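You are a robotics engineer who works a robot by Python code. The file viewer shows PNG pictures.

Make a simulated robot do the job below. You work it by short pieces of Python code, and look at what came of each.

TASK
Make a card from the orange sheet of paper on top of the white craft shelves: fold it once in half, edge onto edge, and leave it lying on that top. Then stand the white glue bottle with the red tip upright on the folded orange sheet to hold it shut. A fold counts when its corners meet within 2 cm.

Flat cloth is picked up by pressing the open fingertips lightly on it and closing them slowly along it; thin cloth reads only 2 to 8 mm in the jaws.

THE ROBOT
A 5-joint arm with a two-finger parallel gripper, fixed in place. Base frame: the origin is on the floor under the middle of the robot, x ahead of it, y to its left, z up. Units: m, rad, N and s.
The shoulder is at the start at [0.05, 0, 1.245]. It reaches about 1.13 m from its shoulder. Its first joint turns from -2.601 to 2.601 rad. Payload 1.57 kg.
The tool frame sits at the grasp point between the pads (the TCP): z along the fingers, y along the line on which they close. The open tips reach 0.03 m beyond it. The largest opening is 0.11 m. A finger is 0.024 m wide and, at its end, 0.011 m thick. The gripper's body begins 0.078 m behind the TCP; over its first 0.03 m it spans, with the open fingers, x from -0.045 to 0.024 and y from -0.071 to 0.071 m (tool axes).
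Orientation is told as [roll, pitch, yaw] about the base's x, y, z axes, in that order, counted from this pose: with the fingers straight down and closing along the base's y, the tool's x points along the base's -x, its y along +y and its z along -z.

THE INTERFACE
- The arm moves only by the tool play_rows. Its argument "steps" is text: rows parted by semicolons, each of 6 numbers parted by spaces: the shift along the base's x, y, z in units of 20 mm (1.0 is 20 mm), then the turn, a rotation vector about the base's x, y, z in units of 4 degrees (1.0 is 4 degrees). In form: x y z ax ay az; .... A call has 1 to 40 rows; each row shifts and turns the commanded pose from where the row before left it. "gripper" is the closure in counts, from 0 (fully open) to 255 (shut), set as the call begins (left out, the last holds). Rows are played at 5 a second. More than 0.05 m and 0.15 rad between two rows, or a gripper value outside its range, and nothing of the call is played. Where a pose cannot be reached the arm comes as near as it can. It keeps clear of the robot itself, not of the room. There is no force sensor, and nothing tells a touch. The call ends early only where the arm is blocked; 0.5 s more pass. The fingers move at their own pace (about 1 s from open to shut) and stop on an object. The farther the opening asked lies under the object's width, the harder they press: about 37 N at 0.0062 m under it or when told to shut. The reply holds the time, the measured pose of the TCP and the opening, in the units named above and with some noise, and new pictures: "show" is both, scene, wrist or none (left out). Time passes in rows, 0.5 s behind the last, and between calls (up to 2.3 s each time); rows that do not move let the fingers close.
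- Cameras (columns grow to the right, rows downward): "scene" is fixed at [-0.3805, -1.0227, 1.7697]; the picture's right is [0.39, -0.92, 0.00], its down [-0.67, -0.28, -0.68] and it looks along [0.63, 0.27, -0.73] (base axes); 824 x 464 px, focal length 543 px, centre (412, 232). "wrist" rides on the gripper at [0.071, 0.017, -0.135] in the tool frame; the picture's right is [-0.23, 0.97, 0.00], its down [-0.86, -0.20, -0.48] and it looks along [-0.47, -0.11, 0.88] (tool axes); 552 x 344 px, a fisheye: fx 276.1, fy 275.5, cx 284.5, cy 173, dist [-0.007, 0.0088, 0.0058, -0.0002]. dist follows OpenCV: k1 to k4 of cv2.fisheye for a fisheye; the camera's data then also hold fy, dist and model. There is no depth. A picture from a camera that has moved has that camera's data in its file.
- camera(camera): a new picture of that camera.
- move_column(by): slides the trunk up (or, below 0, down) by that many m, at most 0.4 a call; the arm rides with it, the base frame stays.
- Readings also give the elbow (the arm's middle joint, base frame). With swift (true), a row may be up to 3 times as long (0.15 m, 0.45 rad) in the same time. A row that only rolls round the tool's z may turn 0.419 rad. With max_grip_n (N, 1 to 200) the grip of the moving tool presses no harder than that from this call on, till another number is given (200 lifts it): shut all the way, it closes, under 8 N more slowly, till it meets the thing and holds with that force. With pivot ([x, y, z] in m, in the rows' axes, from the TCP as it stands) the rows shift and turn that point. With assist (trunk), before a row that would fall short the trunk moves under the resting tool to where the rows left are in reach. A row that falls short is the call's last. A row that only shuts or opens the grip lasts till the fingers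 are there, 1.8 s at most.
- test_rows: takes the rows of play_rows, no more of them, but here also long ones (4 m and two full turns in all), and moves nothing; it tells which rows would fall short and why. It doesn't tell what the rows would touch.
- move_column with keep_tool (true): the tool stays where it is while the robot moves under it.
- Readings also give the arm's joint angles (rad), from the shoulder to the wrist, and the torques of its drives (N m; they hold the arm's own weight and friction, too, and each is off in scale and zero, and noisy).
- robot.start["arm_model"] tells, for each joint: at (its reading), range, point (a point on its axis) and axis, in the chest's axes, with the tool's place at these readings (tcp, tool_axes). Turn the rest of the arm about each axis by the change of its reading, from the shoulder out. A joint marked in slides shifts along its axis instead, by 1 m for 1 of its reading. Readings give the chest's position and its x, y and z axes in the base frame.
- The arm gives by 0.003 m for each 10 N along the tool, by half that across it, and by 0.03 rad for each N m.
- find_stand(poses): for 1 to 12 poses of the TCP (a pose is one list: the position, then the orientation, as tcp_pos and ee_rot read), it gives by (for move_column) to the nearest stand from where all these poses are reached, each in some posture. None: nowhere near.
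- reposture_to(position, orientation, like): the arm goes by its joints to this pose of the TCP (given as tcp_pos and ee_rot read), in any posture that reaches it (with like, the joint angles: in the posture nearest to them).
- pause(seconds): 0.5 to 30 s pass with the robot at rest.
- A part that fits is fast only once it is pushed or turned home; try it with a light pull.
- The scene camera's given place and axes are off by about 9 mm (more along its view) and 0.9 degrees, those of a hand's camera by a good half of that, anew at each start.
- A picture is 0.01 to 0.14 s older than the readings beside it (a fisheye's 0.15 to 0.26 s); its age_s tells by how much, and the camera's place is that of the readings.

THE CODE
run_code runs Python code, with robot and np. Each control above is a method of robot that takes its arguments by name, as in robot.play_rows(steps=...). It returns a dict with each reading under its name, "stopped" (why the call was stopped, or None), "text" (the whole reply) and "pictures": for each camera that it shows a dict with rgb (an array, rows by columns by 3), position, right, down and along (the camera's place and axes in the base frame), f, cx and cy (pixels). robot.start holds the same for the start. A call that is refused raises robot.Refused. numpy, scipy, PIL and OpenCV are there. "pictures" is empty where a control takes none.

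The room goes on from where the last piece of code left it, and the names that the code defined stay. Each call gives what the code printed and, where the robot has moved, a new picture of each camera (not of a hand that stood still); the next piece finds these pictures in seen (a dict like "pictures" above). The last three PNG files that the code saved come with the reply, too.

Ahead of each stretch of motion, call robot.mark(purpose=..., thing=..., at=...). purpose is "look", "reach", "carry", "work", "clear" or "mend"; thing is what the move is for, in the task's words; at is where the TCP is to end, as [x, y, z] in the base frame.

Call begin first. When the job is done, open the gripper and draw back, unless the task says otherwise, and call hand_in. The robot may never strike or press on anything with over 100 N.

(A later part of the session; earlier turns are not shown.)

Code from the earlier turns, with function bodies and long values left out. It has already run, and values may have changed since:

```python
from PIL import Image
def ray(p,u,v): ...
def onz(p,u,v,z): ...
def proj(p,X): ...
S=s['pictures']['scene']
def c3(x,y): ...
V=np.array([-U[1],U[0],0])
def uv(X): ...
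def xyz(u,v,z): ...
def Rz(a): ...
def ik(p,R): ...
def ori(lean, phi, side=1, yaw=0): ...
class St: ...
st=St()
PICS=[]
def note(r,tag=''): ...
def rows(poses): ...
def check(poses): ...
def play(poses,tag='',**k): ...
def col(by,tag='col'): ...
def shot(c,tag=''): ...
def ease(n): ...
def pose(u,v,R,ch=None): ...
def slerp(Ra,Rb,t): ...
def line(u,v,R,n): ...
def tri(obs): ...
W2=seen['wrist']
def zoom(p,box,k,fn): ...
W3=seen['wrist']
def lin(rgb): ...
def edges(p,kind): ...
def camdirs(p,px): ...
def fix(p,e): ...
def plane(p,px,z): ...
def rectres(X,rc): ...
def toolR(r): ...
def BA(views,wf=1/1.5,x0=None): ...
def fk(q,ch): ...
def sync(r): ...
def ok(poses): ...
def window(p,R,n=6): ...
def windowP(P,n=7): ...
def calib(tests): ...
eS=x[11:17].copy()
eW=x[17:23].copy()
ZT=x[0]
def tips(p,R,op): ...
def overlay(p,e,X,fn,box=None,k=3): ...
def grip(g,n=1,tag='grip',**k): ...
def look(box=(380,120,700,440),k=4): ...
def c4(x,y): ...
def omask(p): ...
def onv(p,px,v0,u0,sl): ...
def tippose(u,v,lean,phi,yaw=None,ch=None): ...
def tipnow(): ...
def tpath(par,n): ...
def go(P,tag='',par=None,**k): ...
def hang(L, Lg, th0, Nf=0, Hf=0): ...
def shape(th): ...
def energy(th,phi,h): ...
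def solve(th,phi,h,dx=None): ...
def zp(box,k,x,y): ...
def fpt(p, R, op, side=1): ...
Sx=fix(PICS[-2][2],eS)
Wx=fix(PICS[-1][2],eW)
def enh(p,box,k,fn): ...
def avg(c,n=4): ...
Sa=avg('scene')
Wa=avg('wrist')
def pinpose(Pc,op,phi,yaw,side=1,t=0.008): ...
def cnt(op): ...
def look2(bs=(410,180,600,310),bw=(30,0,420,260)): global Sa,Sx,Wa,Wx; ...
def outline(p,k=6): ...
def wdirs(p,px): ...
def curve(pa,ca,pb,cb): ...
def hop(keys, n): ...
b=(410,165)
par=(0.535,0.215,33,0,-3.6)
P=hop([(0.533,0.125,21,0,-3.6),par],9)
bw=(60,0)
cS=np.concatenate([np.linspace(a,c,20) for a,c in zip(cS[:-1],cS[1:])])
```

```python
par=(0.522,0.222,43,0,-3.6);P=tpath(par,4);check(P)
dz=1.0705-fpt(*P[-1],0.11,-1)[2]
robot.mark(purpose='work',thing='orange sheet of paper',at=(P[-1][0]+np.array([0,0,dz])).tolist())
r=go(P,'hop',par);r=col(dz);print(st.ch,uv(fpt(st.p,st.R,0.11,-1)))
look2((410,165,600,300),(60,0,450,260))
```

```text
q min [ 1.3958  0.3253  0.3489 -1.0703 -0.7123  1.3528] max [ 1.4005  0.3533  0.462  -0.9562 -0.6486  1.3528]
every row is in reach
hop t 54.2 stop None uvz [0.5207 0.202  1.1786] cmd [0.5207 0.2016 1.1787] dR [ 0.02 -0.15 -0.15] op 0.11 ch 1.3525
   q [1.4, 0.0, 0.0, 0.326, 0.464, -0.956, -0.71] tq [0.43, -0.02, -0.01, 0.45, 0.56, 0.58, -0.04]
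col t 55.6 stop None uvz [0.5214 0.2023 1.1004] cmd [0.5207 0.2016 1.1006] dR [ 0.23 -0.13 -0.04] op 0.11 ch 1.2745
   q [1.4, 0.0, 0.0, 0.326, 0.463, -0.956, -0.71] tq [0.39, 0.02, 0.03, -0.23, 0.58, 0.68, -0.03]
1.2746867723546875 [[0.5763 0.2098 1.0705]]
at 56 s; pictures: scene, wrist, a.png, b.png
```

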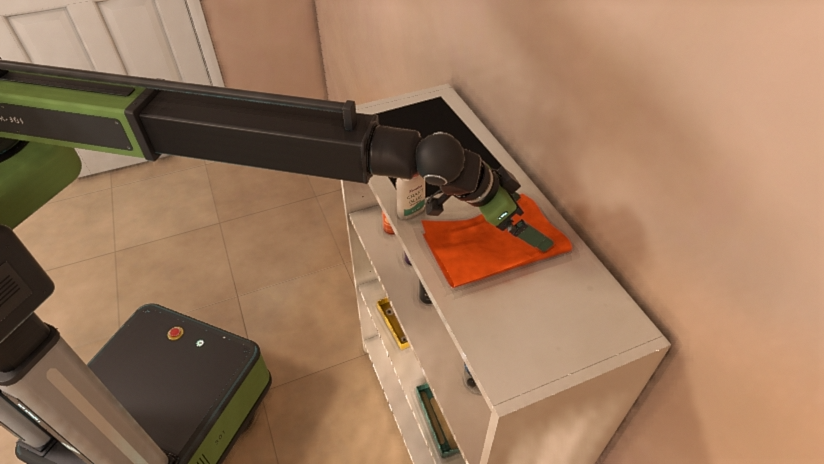

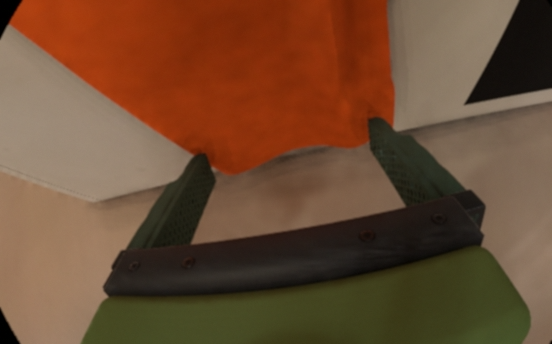

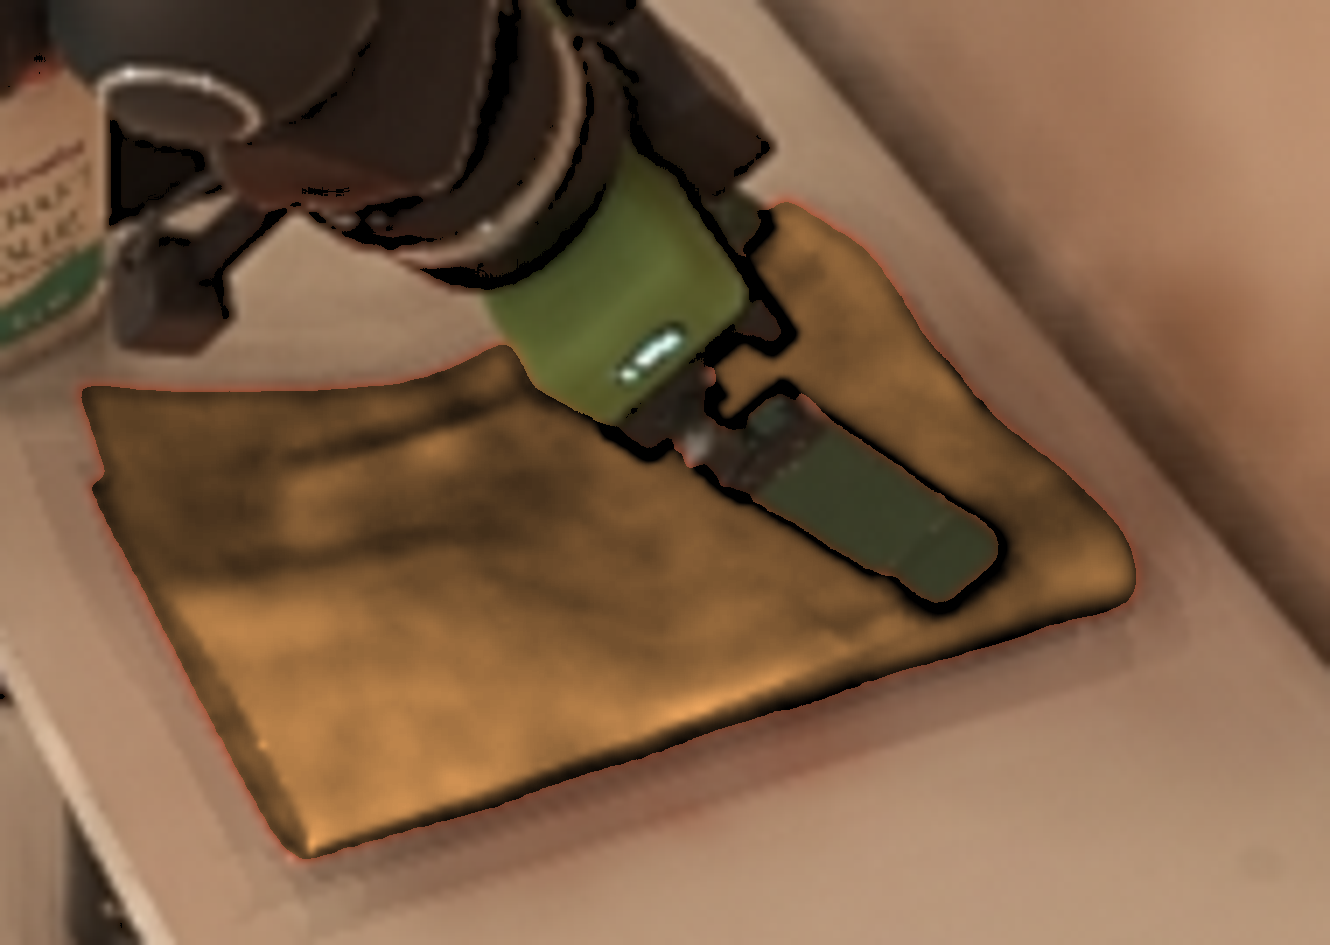

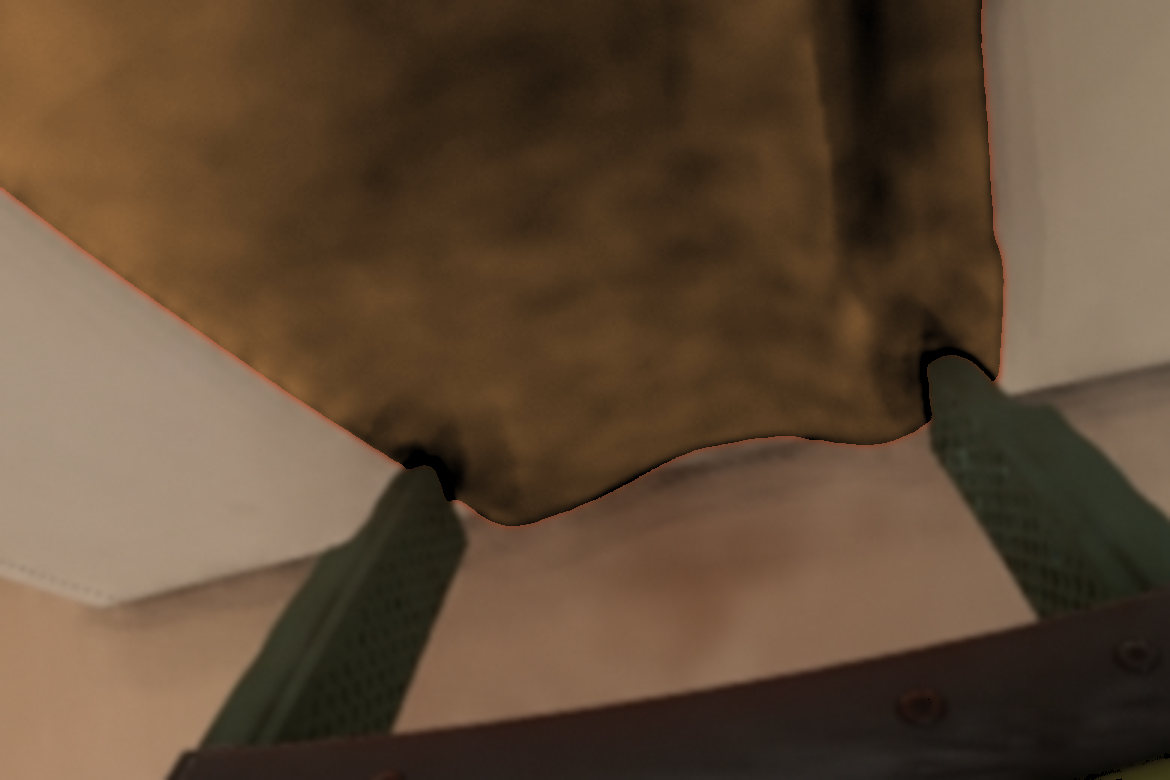

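```python
print('edge',uv(plane(Wx,[zp(bw,3,*q) for q in[(982,5),(988,120),(995,235),(1003,290),(1000,370)]],ZT)[0]))
print('D',uv(plane(Sx,[zp(b,7,92,487)],ZT)[0]),'A',onv(Sx,[zp(b,7,82,388)],0.046,0.45,0))
n=8;P=[]
for t in np.arange(1,n+1)/n:
    e=(1-np.cos(np.pi*min(1,t*1.25)))/2;P.append(tippose(0.522+0.019*e,0.222+0.001*t,43-7.3*(0.5*t+0.5*(1-np.cos(np.pi*t))/2),0,-3.6))
check(P);print(np.array([uv(fpt(*q,0.11,-1))[0] for q in P]))
robot.mark(purpose='work',thing='orange sheet of paper',at=P[-1][0].tolist())
r=go(P[:5],'roll');PR=P
look2((410,165,600,300),(60,0,450,260))
```

```text
edge [[0.4509 0.1419 1.0503]
 [0.4481 0.1697 1.0503]
 [0.4431 0.2079 1.0503]
 [0.4382 0.2326 1.0503]
 [0.4331 0.2788 1.0503]]
D [[0.45   0.045  1.0503]] A [[0.4407 0.046  1.0778]]
q min [ 1.4002  0.3278  0.3668 -1.0551 -0.7072  1.2747] max [ 1.4053  0.3596  0.4535 -0.9639 -0.6618  1.2747]
every row is in reach
[[0.5775 0.2098 1.0687]
 [0.5805 0.2098 1.0662]
 [0.5849 0.2098 1.0631]
 [0.5894 0.2098 1.0598]
 [0.5931 0.2098 1.0566]
 [0.5951 0.2098 1.0538]
 [0.5953 0.2098 1.0516]
 [0.5953 0.2098 1.05  ]]
roll t 57.0 stop None uvz [0.538  0.2049 1.0873] cmd [0.5377 0.2041 1.0876] dR [ 0.   -0.12  0.03] op 0.11 ch 1.2747
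   q [1.405, 0.0, 0.0, 0.351, 0.401, -1.023, -0.681] tq [0.56, -0.02, -0.02, -0.03, 0.31, 0.46, 0.05]
at 57 s; pictures: scene, wrist, a.png, b.png
```

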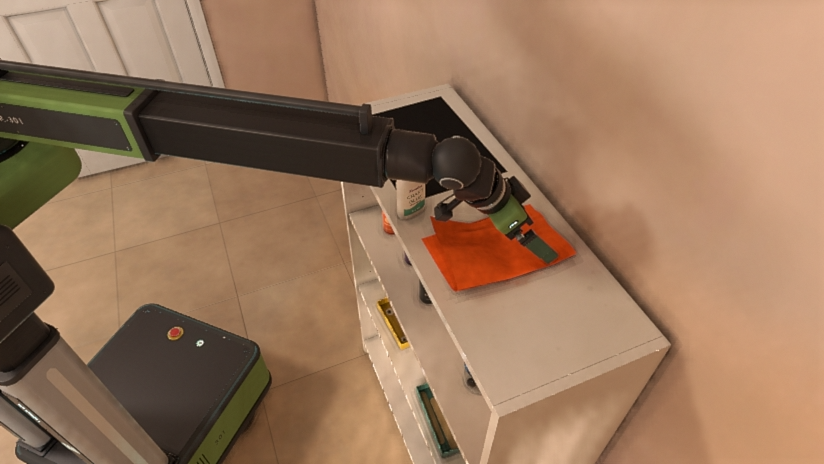

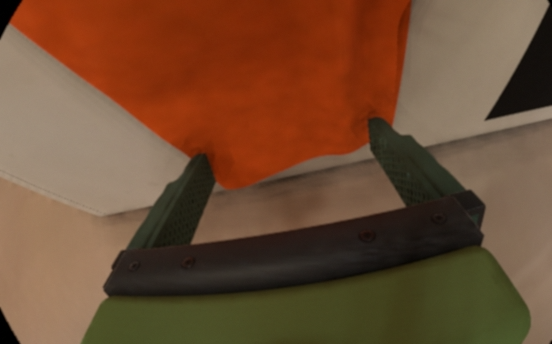

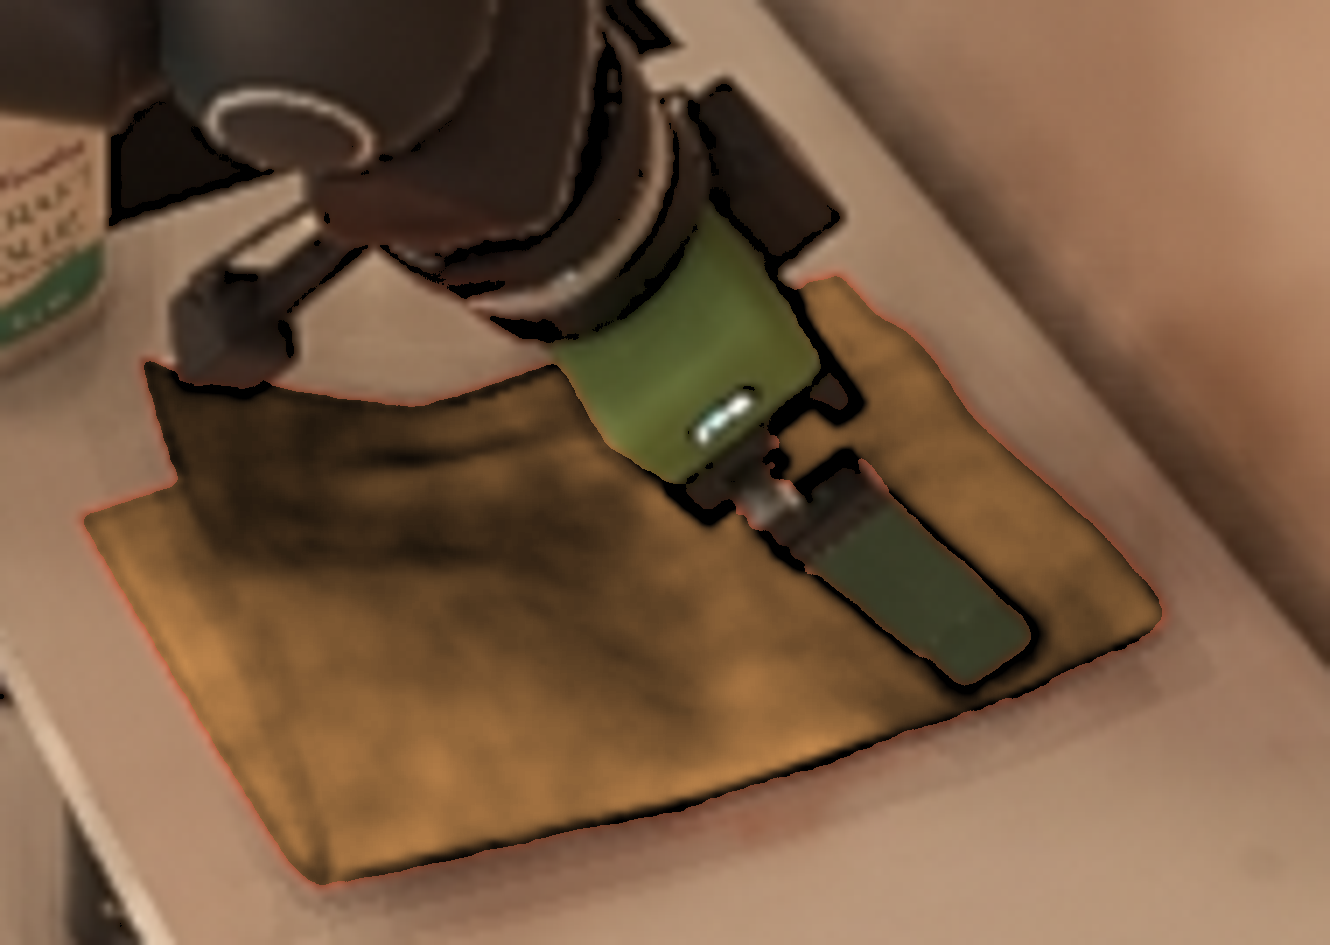

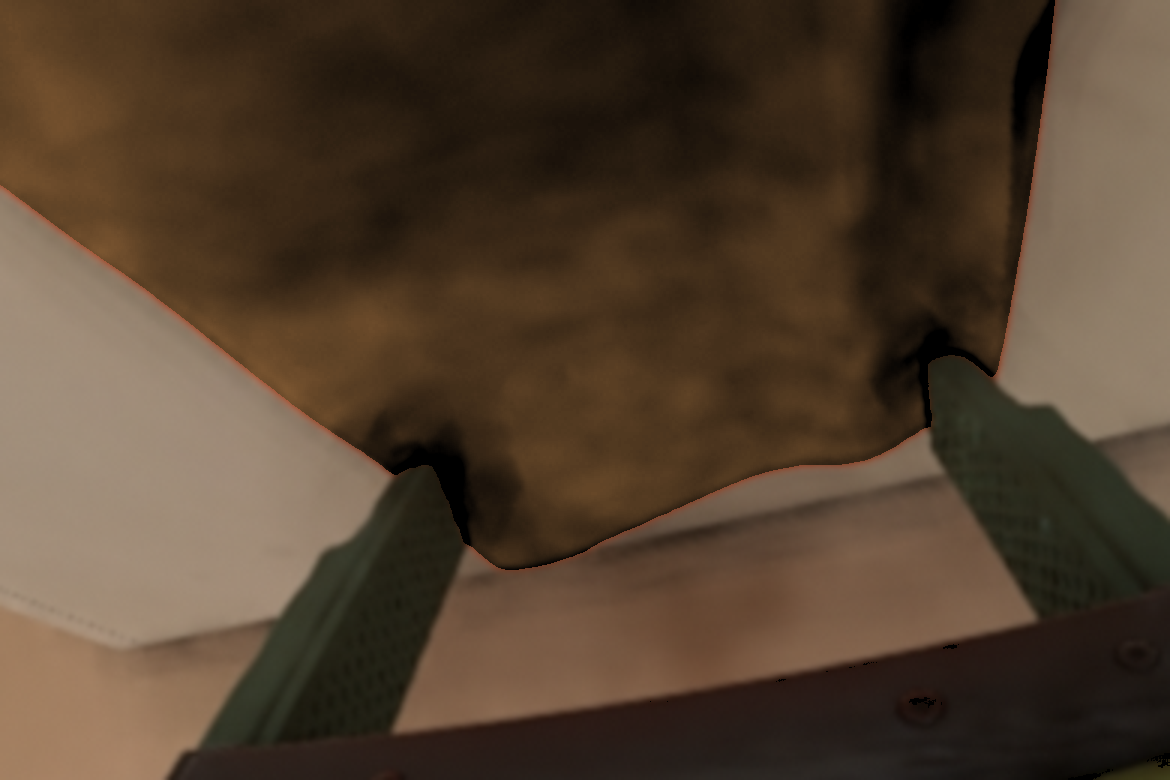

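```python
print('bottom edge',uv(plane(Wx,[zp(bw,3,*q) for q in[(1054,10),(1038,130),(1017,260),(998,370)]],ZT)[0]))
print('top edge',uv(plane(Wx,[zp(bw,3,*q) for q in[(1015,80),(1008,200),(1005,300)]],ZT+0.006)[0]))
print('D',uv(plane(Sx,[zp(b,7,82,517),zp(b,7,175,485)],ZT)[0]),'B',uv(plane(Sx,[zp(b,7,838,272)],ZT+0.004)[0]))
P=[tippose(0.539,0.223,l,0,-3.6) for l in(37.2,36.1,35.4)];print(np.array([uv(fpt(*q,0.11,-1))[0] for q in P]))
robot.mark(purpose='work',thing='orange sheet of paper',at=P[-1][0].tolist())
r=go(P,'press',(0.539,0.223,35.4,0,-3.6))
look2((410,165,600,300),(60,0,450,260))
```

```text
bottom edge [[0.4588 0.1381 1.0503]
 [0.4595 0.1637 1.0503]
 [0.4601 0.2    1.0503]
 [0.4602 0.2437 1.0503]]
top edge [[0.4676 0.1462 1.0563]
 [0.4668 0.1739 1.0563]
 [0.4646 0.2048 1.0563]]
D [[0.4585 0.0383 1.0503]
 [0.4579 0.0649 1.0503]] B [[0.4616 0.261  1.0543]]
[[0.5933 0.21   1.054 ]
 [0.5933 0.2099 1.0511]
 [0.5933 0.2098 1.0493]]
press t 57.9 stop None uvz [0.5383 0.206  1.0819] cmd [0.5379 0.2057 1.0807] dR [-0.39 -0.35 -0.16] op 0.11 ch 1.2744
   q [1.4, 0.0, 0.0, 0.36, 0.368, -1.052, -0.66] tq [0.28, -0.05, 0.02, -1.03, -0.48, -0.82, 0.04]
at 58 s; pictures: scene, wrist, a.png, b.png
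```

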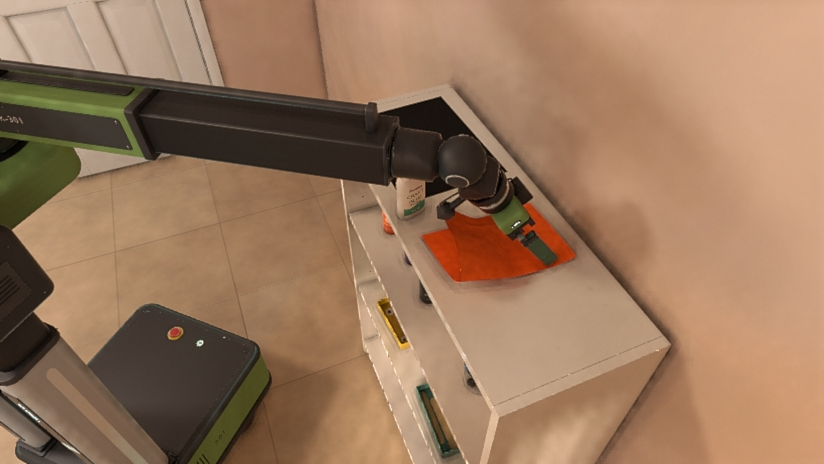

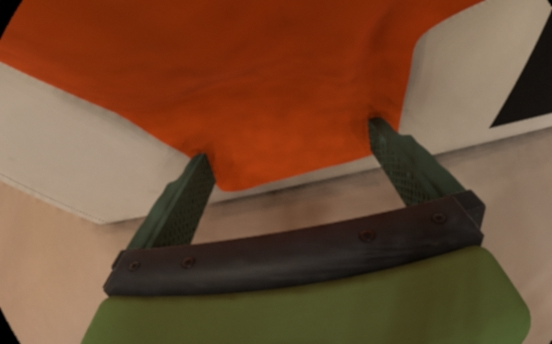

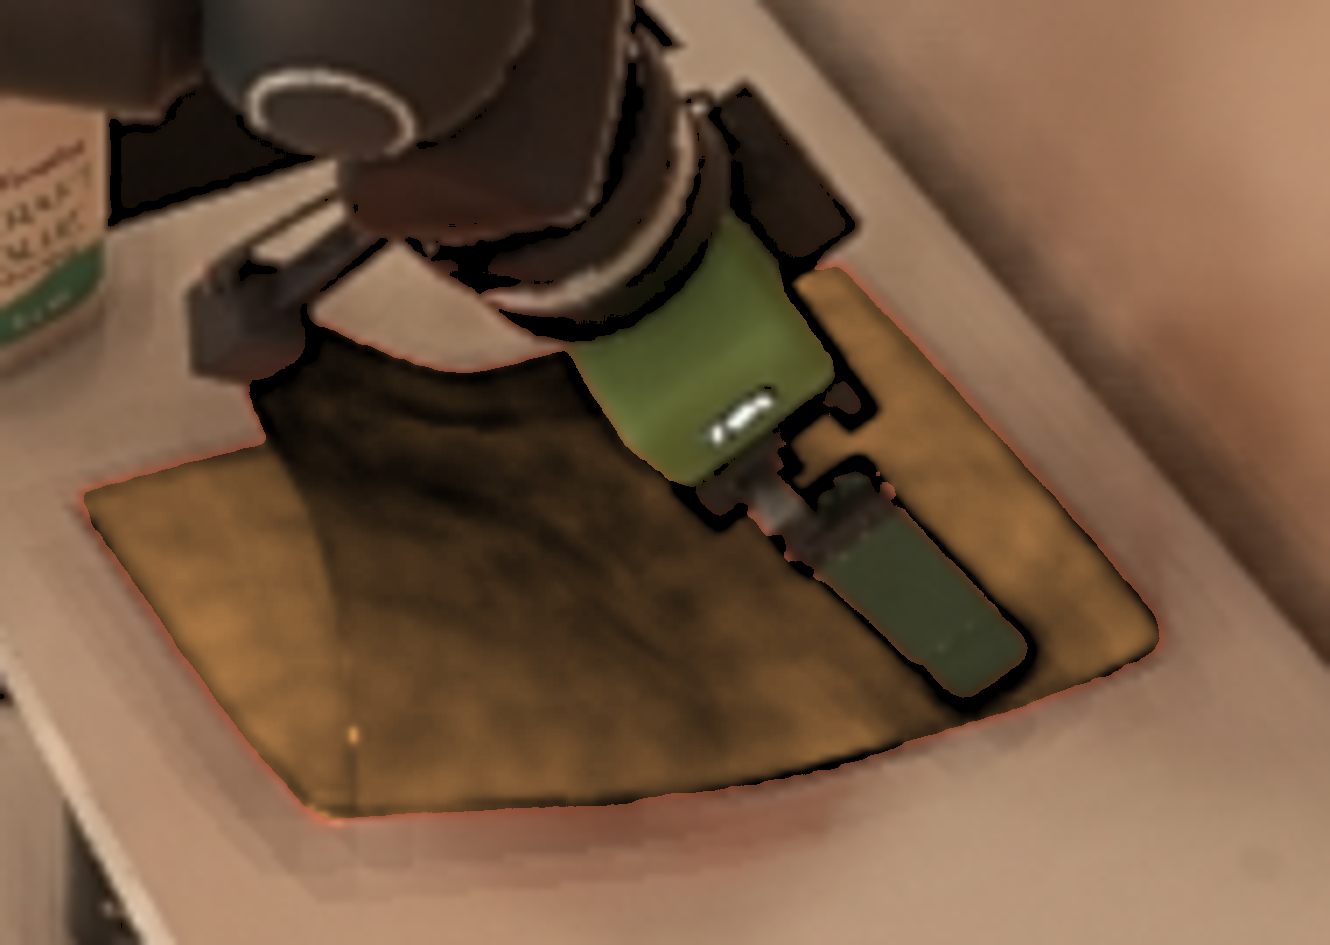

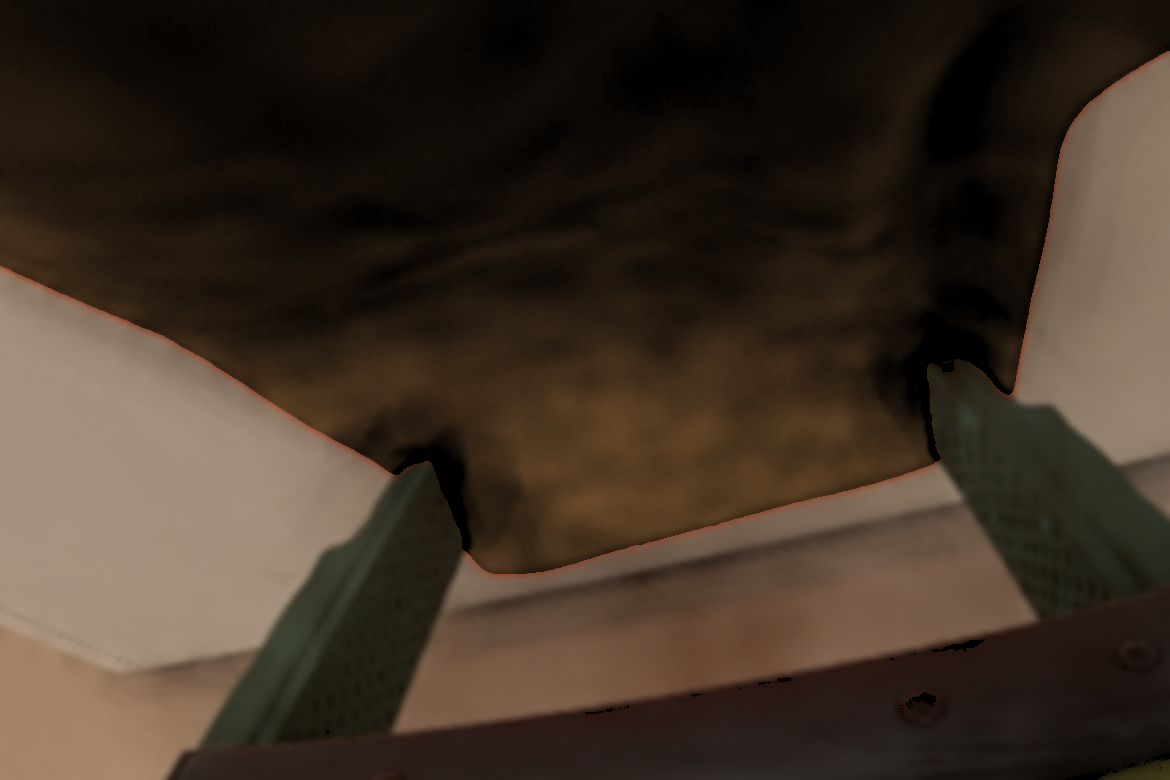

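```python
robot.mark(purpose='work',thing='orange sheet of paper',at=(st.p+np.array([0,0,0.045])).tolist())
r=col(0.045)
look2((410,165,600,300),(60,0,450,260))
```

```text
col t 59.4 stop None uvz [0.537  0.2062 1.1258] cmd [0.5379 0.2057 1.1257] dR [-0.06 -0.12 -0.01] op 0.11 ch 1.3193
   q [1.398, 0.0, 0.0, 0.36, 0.363, -1.056, -0.656] tq [-0.36, -0.01, 0.03, 0.26, 0.45, 0.55, 0.02]
at 60 s; pictures: scene, wrist, a.png, b.png
```

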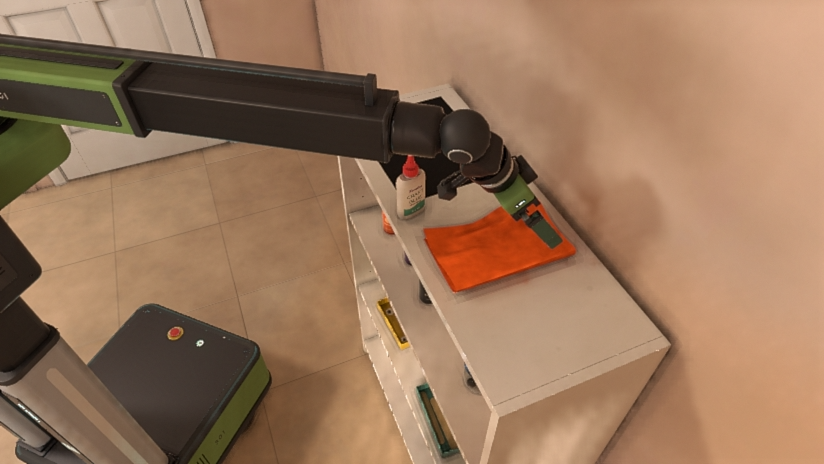

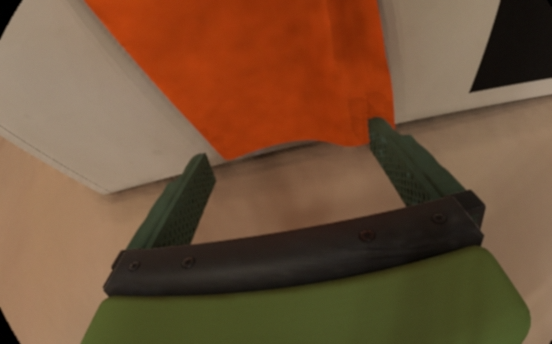

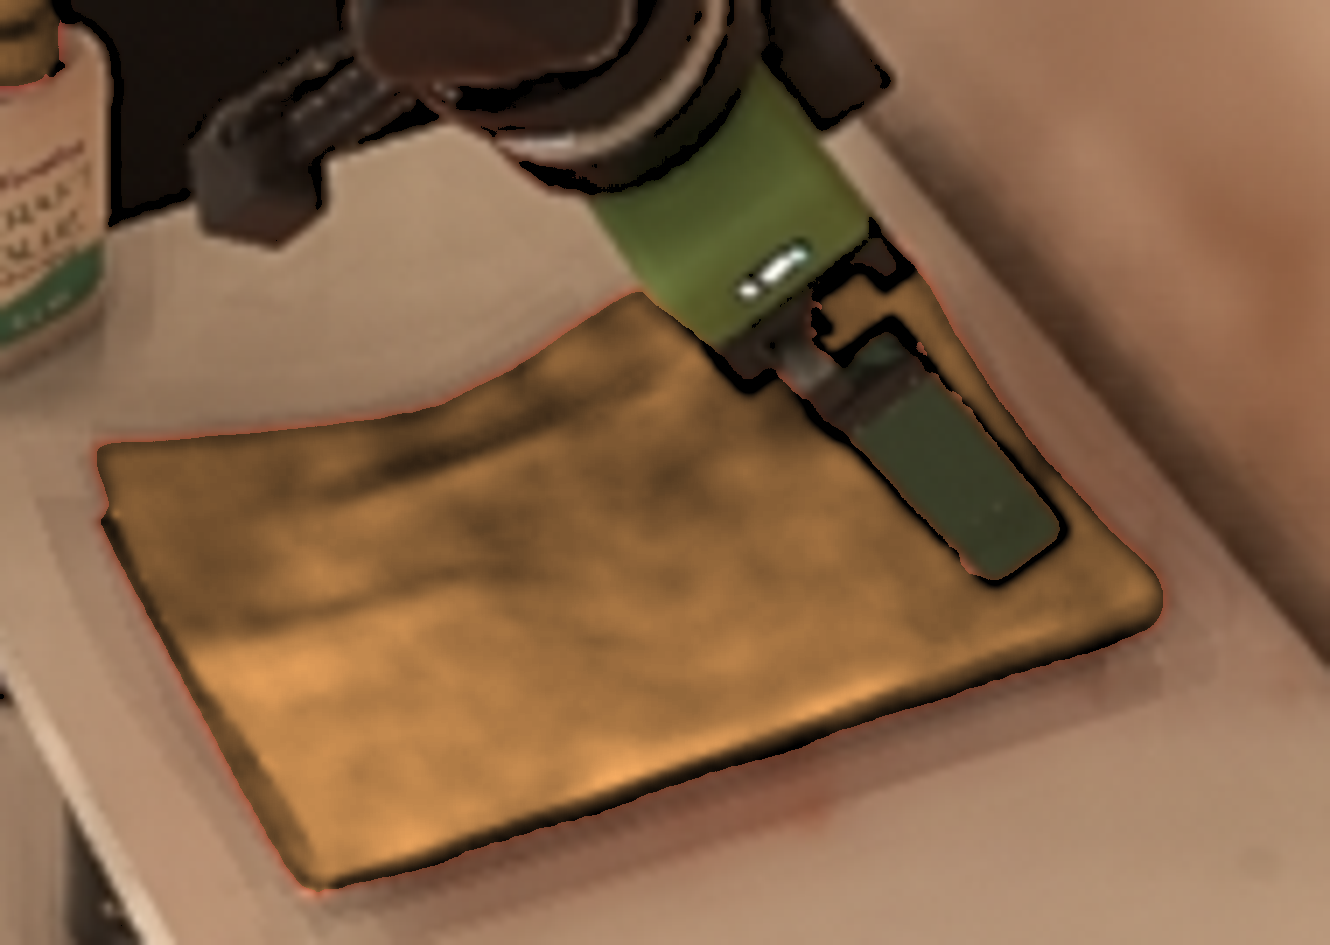

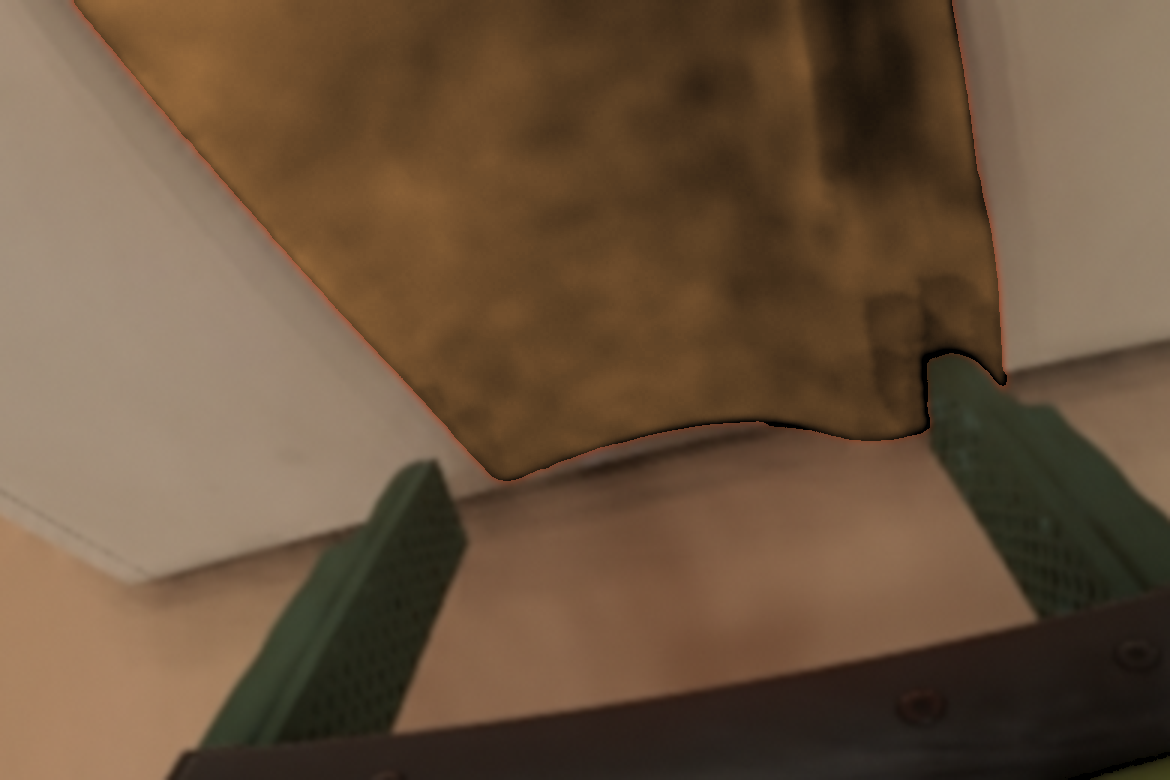

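```python
print('D',uv(plane(Sx,[zp(b,7,101,521)],ZT)[0]))
for v in(0.043,0.047,0.051): print('A',onv(Sx,[zp(b,7,97,445)],v,0.45,0))
for v in(0.252,0.26): print('back edge',onv(Wx,[zp(bw,3,*q) for q in[(505,480),(620,443),(750,421),(880,440),(930,430),(1006,385)]],v,0.46,-0.03))
cS=np.array([zp(b,7,*q) for q in[(97,445),(250,432),(380,415),(440,403),(510,368),(580,322),(640,291),(760,225)]])
cS=np.concatenate([np.linspace(a,c,20) for a,c in zip(cS[:-1],cS[1:])])
print(curve(Wx,np.array([zp(bw,3,*q) for q in[(954,5),(966,80),(978,160),(993,230),(1002,310)]]),Sx,cS))
print('front edge',onv(Sx,[zp(b,7,*q) for q in[(97,445),(112,510),(175,640),(250,750),(310,850),(325,885)]],0.046,0.455,-0.05))
zoom(Sa,(410,175,600,305),7,'a.png')
```

```text
D [[0.4617 0.0422 1.0503]]
A [[0.4568 0.043  1.0735]]
A [[0.4482 0.047  1.0635]]
A [[0.4396 0.051  1.0535]]
back edge [[0.5926 0.248  1.0815]
 [0.5596 0.249  1.0785]
 [0.5248 0.2501 1.0809]
 [0.4938 0.251  1.0946]
 [0.4807 0.2514 1.0948]
 [0.4572 0.2521 1.0864]]
back edge [[0.5961 0.2559 1.0765]
 [0.5616 0.257  1.0734]
 [0.5253 0.258  1.0758]
 [0.4929 0.259  1.0901]
 [0.4793 0.2594 1.0903]
 [0.4548 0.2602 1.0815]]
[[377.6667   1.3333   0.4637   0.1547   1.0599]
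 [381.6667  26.3333   0.4637   0.1692   1.0658]
 [385.6667  53.       0.4632   0.1862   1.0714]
 [390.6667  76.3333   0.4588   0.2085   1.0716]
 [393.6667 103.       0.4572   0.2318   1.0769]]
front edge [[0.4498 0.0463 1.0654]
 [0.4608 0.0457 1.052 ]
 [0.5038 0.0436 1.0479]
 [0.5506 0.0412 1.0587]
 [0.586  0.0395 1.0628]
 [0.5949 0.039  1.0605]]
at 60 s; pictures: a.png
```

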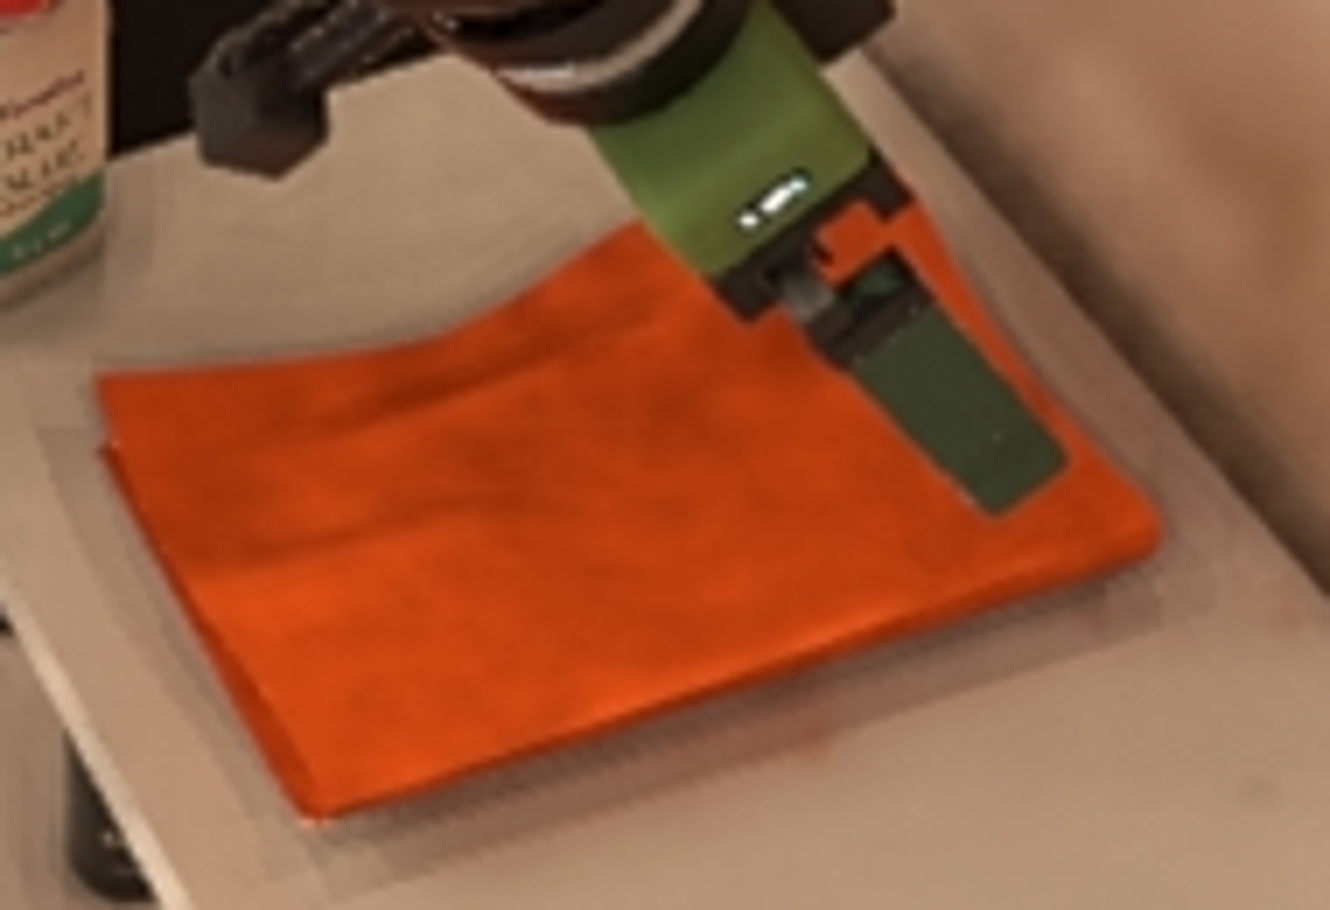

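```python
WS=[(i,t,uv(p['position'])[0].round(3)) for i,(t,c,p,r_) in enumerate(PICS) if c=='wrist'];print(WS[::3])
cand=[p for t,c,p,r_ in PICS if c=='wrist' and uv(p['position'])[0,1]<0.005]
Wb1=cand[0];Wb2=cand[-1];print(uv(Wb1['position']),uv(Wb2['position']))
im=Image.new('RGB',(1400,1300))
im.paste(Image.fromarray(Wb1['rgb']).crop((432,0,552,170)).resize((600,850),Image.BICUBIC),(0,0))
im.paste(Image.fromarray(Wb2['rgb']).crop((412,0,552,170)).resize((700,850),Image.BICUBIC),(650,0))
im.paste(Image.fromarray(W3['rgb']).crop((180,0,300,70)).resize((720,420),Image.BICUBIC),(0,870))
im.save('a.png');zoom(W2,(10,20,190,140),7,'b.png')
```

```text
[(1, '', array([0.515, 0.038, 1.186])), (7, '', array([0.475, 0.033, 1.348])), (16, '', array([0.44 , 0.037, 1.192])), (19, '', array([0.44 , 0.037, 1.192])), (25, '', array([0.465, 0.031, 1.185])), (31, '', array([0.487, 0.029, 1.184])), (37, '', array([0.506, 0.034, 1.187])), (43, '', array([0.507, 0.036, 1.208])), (49, '', array([0.507, 0.036, 1.229])), (55, '', array([ 0.511, -0.002,  1.213])), (61, '', array([ 0.512, -0.001,  1.247])), (67, '', array([0.508, 0.067, 1.227])), (73, '', array([0.494, 0.058, 1.151])), (79, '', array([0.512, 0.066, 1.15 ])), (85, '', array([0.512, 0.069, 1.149])), (91, '', array([0.512, 0.071, 1.194]))]
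[[ 0.511  -0.0024  1.2134]] [[ 0.5116 -0.0006  1.2472]]
at 60 s; pictures: a.png, b.png
```

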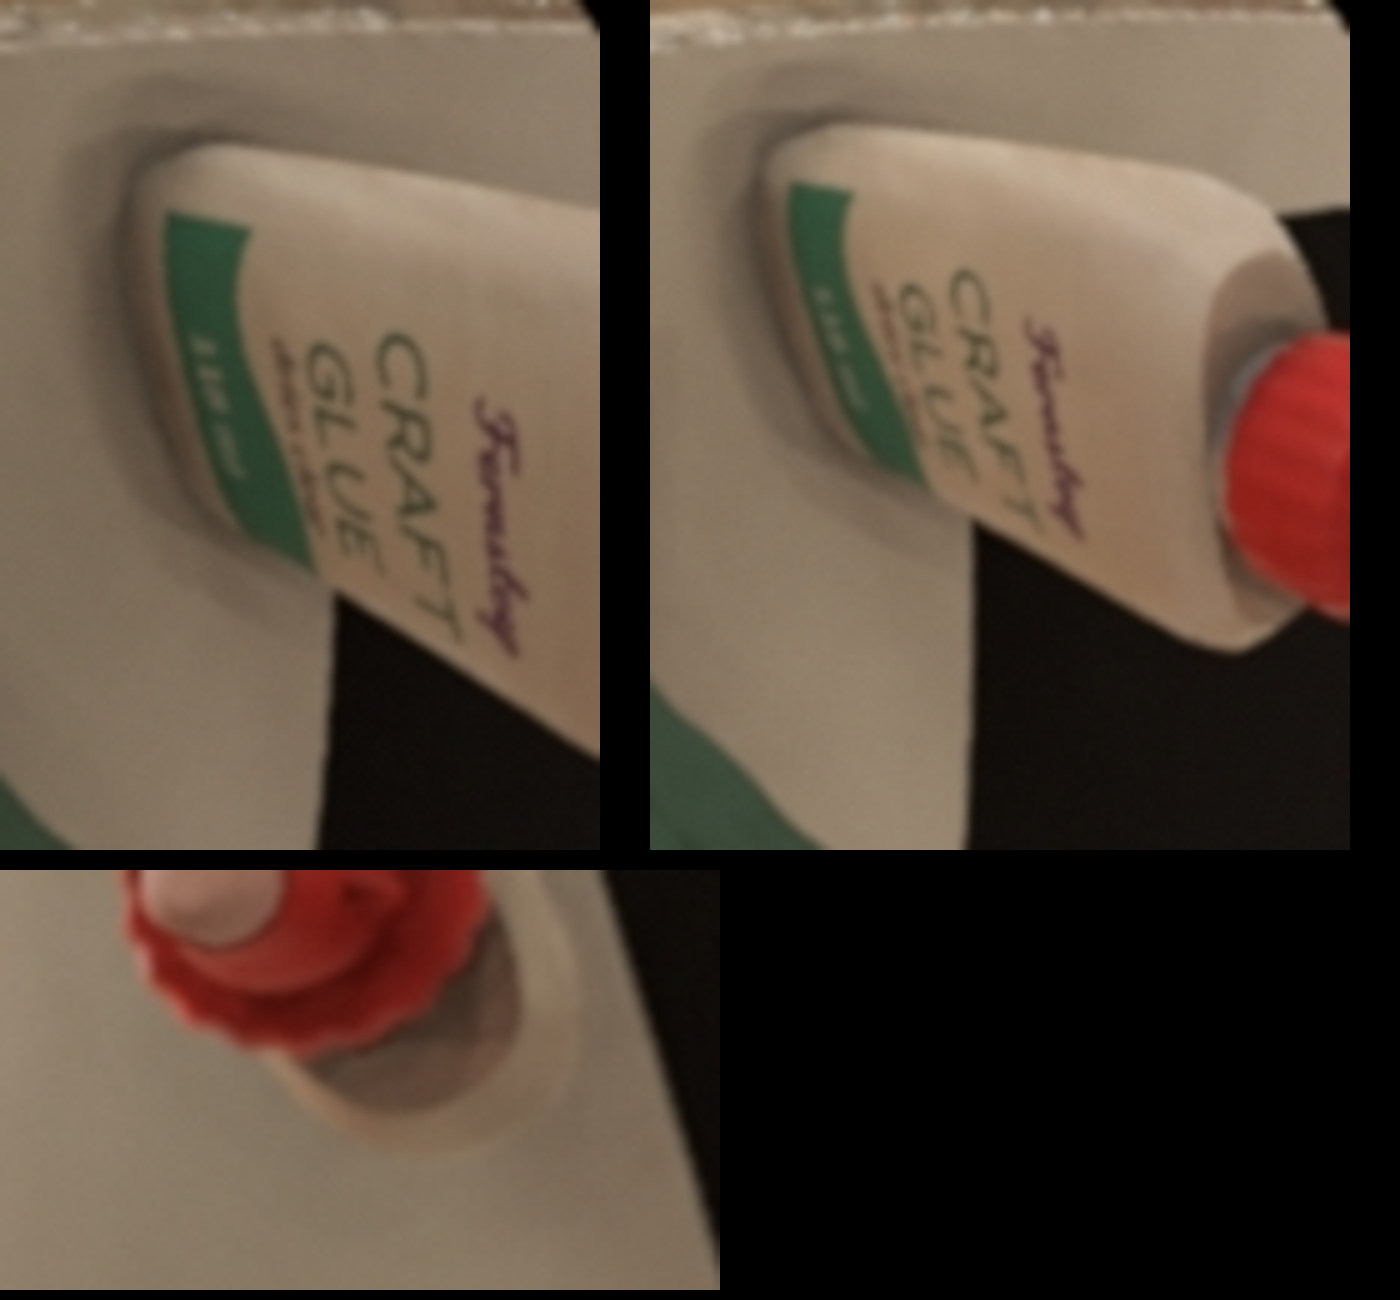

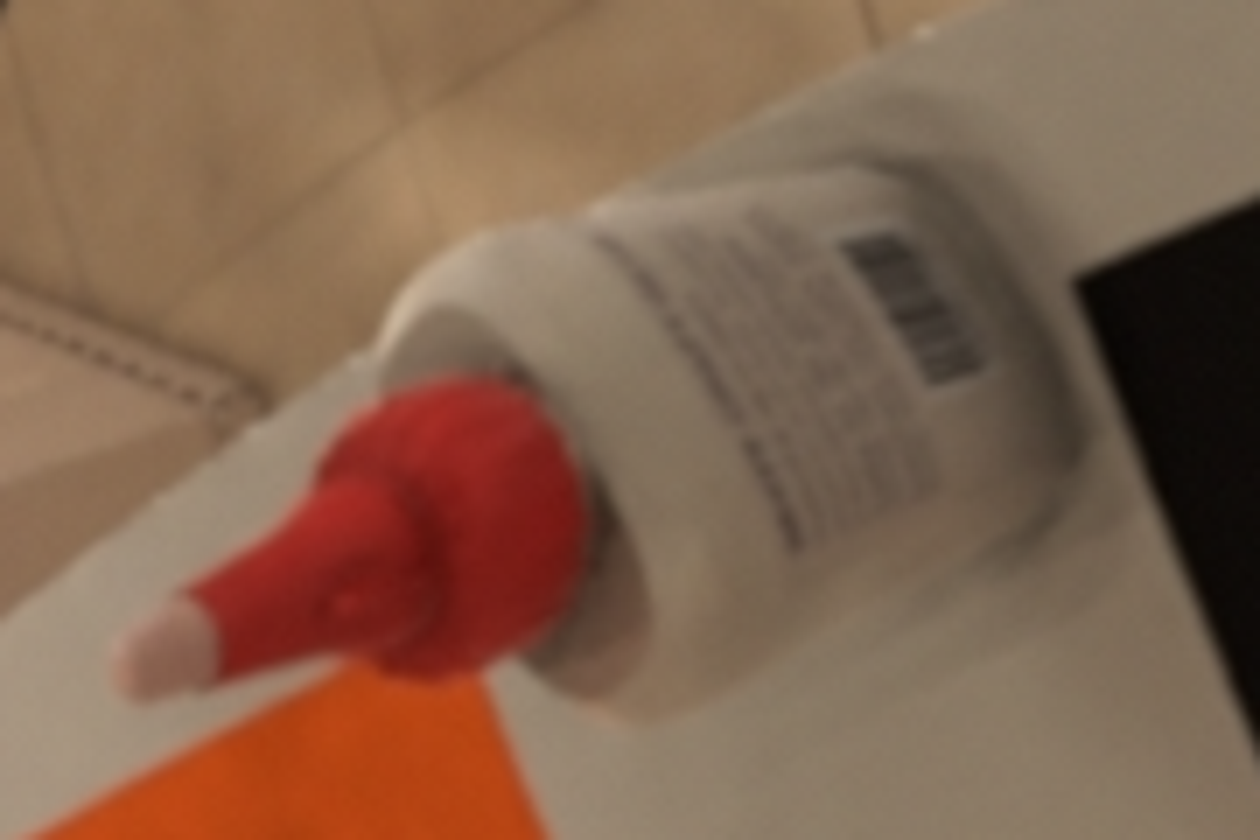

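```python
F=lambda p:fix(p,eW);S0=fix(S,eS)
w1=lambda x,y:zp((432,0),5,x,y);w2=lambda x,y:zp((412,0),5,x-650,y);w3=lambda x,y:zp((180,0),6,x,y-870);wq=lambda x,y:zp((10,20),7,x,y);sq=lambda x,y:zp((370,135),10,x,y)
for nm,obs in [('tip',[(F(W2),*wq(148,665)),(F(W3),*w3(205,880)),(S0,*sq(405,168))]),
  ('lab bl',[(F(Wb1),*w1(166,210)),(F(Wb2),*w2(791,181)),(S0,*sq(342,808))]),
  ('lab tl',[(F(Wb1),*w1(251,229)),(F(Wb2),*w2(853,192)),(S0,*sq(340,742))]),
  ('F',[(F(Wb1),*w1(480,410)),(F(Wb2),*w2(1030,325)),(S0,*sq(397,558))]),
  ('y',[(F(Wb1),*w1(515,650)),(F(Wb2),*w2(1078,535)),(S0,*sq(520,515))])]:
    X,e=tri(obs);print(nm,uv(X),np.round(e,4))
print('base +u',uv(plane(F(Wb1),[w1(*q) for q in[(140,180),(120,240),(135,350),(170,460),(225,530)]],ZT)[0]))
print('base -u',uv(plane(F(W2),[wq(*q) for q in[(900,165),(960,230),(1030,320),(1075,420),(1060,490)]],ZT)[0]))
for z in(1.14,1.145,1.15):
  print(z,'shoulder +u',uv(plane(F(Wb2),[w2(*q) for q in[(1275,250),(1220,290),(1203,370),(1205,470),(1220,570),(1250,622)]],z)[0])[:,:2].ravel())
  print(z,'shoulder -u',uv(plane(F(W2),[wq(*q) for q in[(450,303),(520,350),(620,510),(650,620),(600,697)]],z)[0])[:,:2].ravel())
print('text -u',uv(plane(F(W2),[wq(600,240),wq(800,545)],1.112)[0]))
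```

```text
tip [[0.3878 0.0482 1.1923]] [0.0007 0.001  0.0007]
lab bl [[0.4079 0.0259 1.0667]] [0.0012 0.0009 0.0005]
lab tl [[0.4074 0.0261 1.0829]] [0.001  0.0008 0.0006]
F [[0.4074 0.0376 1.1206]] [0.002  0.0008 0.0027]
y [[0.3978 0.0654 1.117 ]] [0.0006 0.0008 0.0005]
base +u [[0.4014 0.0237 1.0503]
 [0.4059 0.0313 1.0503]
 [0.4052 0.0467 1.0503]
 [0.4002 0.0635 1.0503]
 [0.3901 0.0761 1.0503]]
base -u [[0.3833 0.0217 1.0503]
 [0.3778 0.0339 1.0503]
 [0.3723 0.0495 1.0503]
 [0.371  0.0648 1.0503]
 [0.3768 0.0731 1.0503]]
1.14 shoulder +u [0.3874 0.0279 0.3966 0.0313 0.3993 0.0395 0.3985 0.0506 0.3948 0.0627
 0.3883 0.0704]
1.14 shoulder -u [0.3883 0.0266 0.3817 0.0346 0.377  0.0536 0.3788 0.0647 0.3889 0.0694]
1.145 shoulder +u [0.3932 0.0265 0.402  0.0298 0.4045 0.0376 0.4038 0.0482 0.4002 0.0598
 0.3941 0.0671]
1.145 shoulder -u [0.3839 0.0278 0.3775 0.0356 0.373  0.054  0.3747 0.0646 0.3844 0.0692]
1.15 shoulder +u [0.399  0.0252 0.4073 0.0283 0.4098 0.0358 0.409  0.0458 0.4056 0.0569
 0.3998 0.0638]
1.15 shoulder -u [0.3794 0.0289 0.3733 0.0365 0.3689 0.0543 0.3705 0.0646 0.38   0.069 ]
text -u [[0.389  0.0233 1.112 ]
 [0.3779 0.0647 1.112 ]]
at 60 s; pictures: none, as the robot has not moved
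```

```python
BU,BV,BY=0.3885,0.048,13
RG=ori(20,0,-1,BY);Vb=Rz(np.radians(BY))@V
G=xyz(BU,BV,1.127)-0.005*Vb;gt=uv(G+0.03*RG[:,2])[0];print(gt,ik(G,RG))
robot.mark(purpose='reach',thing='white glue bottle with the red tip',at=G.tolist())
r=col(0.09)
par=(gt[0],gt[1],20,0,BY)
P=hop([(0.415,0.155,25,0,7),par],14);check(P)
ax=xyz(BU,BV,0)[:2]
print([round(min(np.linalg.norm(t[:2]-ax) for t in tips(*q,0.075)),3) for q in P],[round(tips(*q,0.075)[:,2].min(),3) for q in P])
r=go(P,'tobottle',par,gripper=cnt(0.075))
look2((390,150,600,300),(0,0,552,260))
```

```text
[0.3873 0.0531 1.0988] [ 1.3471  0.2049  0.2553 -1.3301 -0.8306  1.3506]
col t 61.2 stop None uvz [0.5385 0.2067 1.2158] cmd [0.5379 0.2057 1.2157] dR [-0.1  -0.16 -0.18] op 0.11 ch 1.4091
   q [1.398, 0.0, 0.0, 0.36, 0.365, -1.056, -0.658] tq [0.49, -0.01, -0.03, 0.24, 0.38, 0.49, -0.02]
q min [ 1.3157  0.2049  0.2552 -1.3301 -0.8306  1.4097] max [ 1.3958  0.3574  0.3591 -1.0638 -0.6581  1.4097]
every row is in reach
[np.float64(0.193), np.float64(0.183), np.float64(0.167), np.float64(0.148), np.float64(0.128), np.float64(0.11), np.float64(0.092), np.float64(0.074), np.float64(0.056), np.float64(0.043), np.float64(0.036), np.float64(0.035), np.float64(0.037), np.float64(0.038)] [np.float64(1.183), np.float64(1.181), np.float64(1.178), np.float64(1.173), np.float64(1.169), np.float64(1.165), np.float64(1.162), np.float64(1.159), np.float64(1.157), np.float64(1.156), np.float64(1.155), np.float64(1.154), np.float64(1.154), np.float64(1.154)]
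tobottle t 64.4 stop None uvz [0.3898 0.0437 1.1858] cmd [0.3896 0.0431 1.186 ] dR [-0.04 -0.17 -0.18] op 0.0749 ch 1.409
   q [1.347, 0.0, 0.0, 0.206, 0.258, -1.328, -0.829] tq [0.36, -0.04, -0.01, 0.12, 0.3, 0.22, 0.03]
at 64 s; pictures: scene, wrist, a.png, b.png
```

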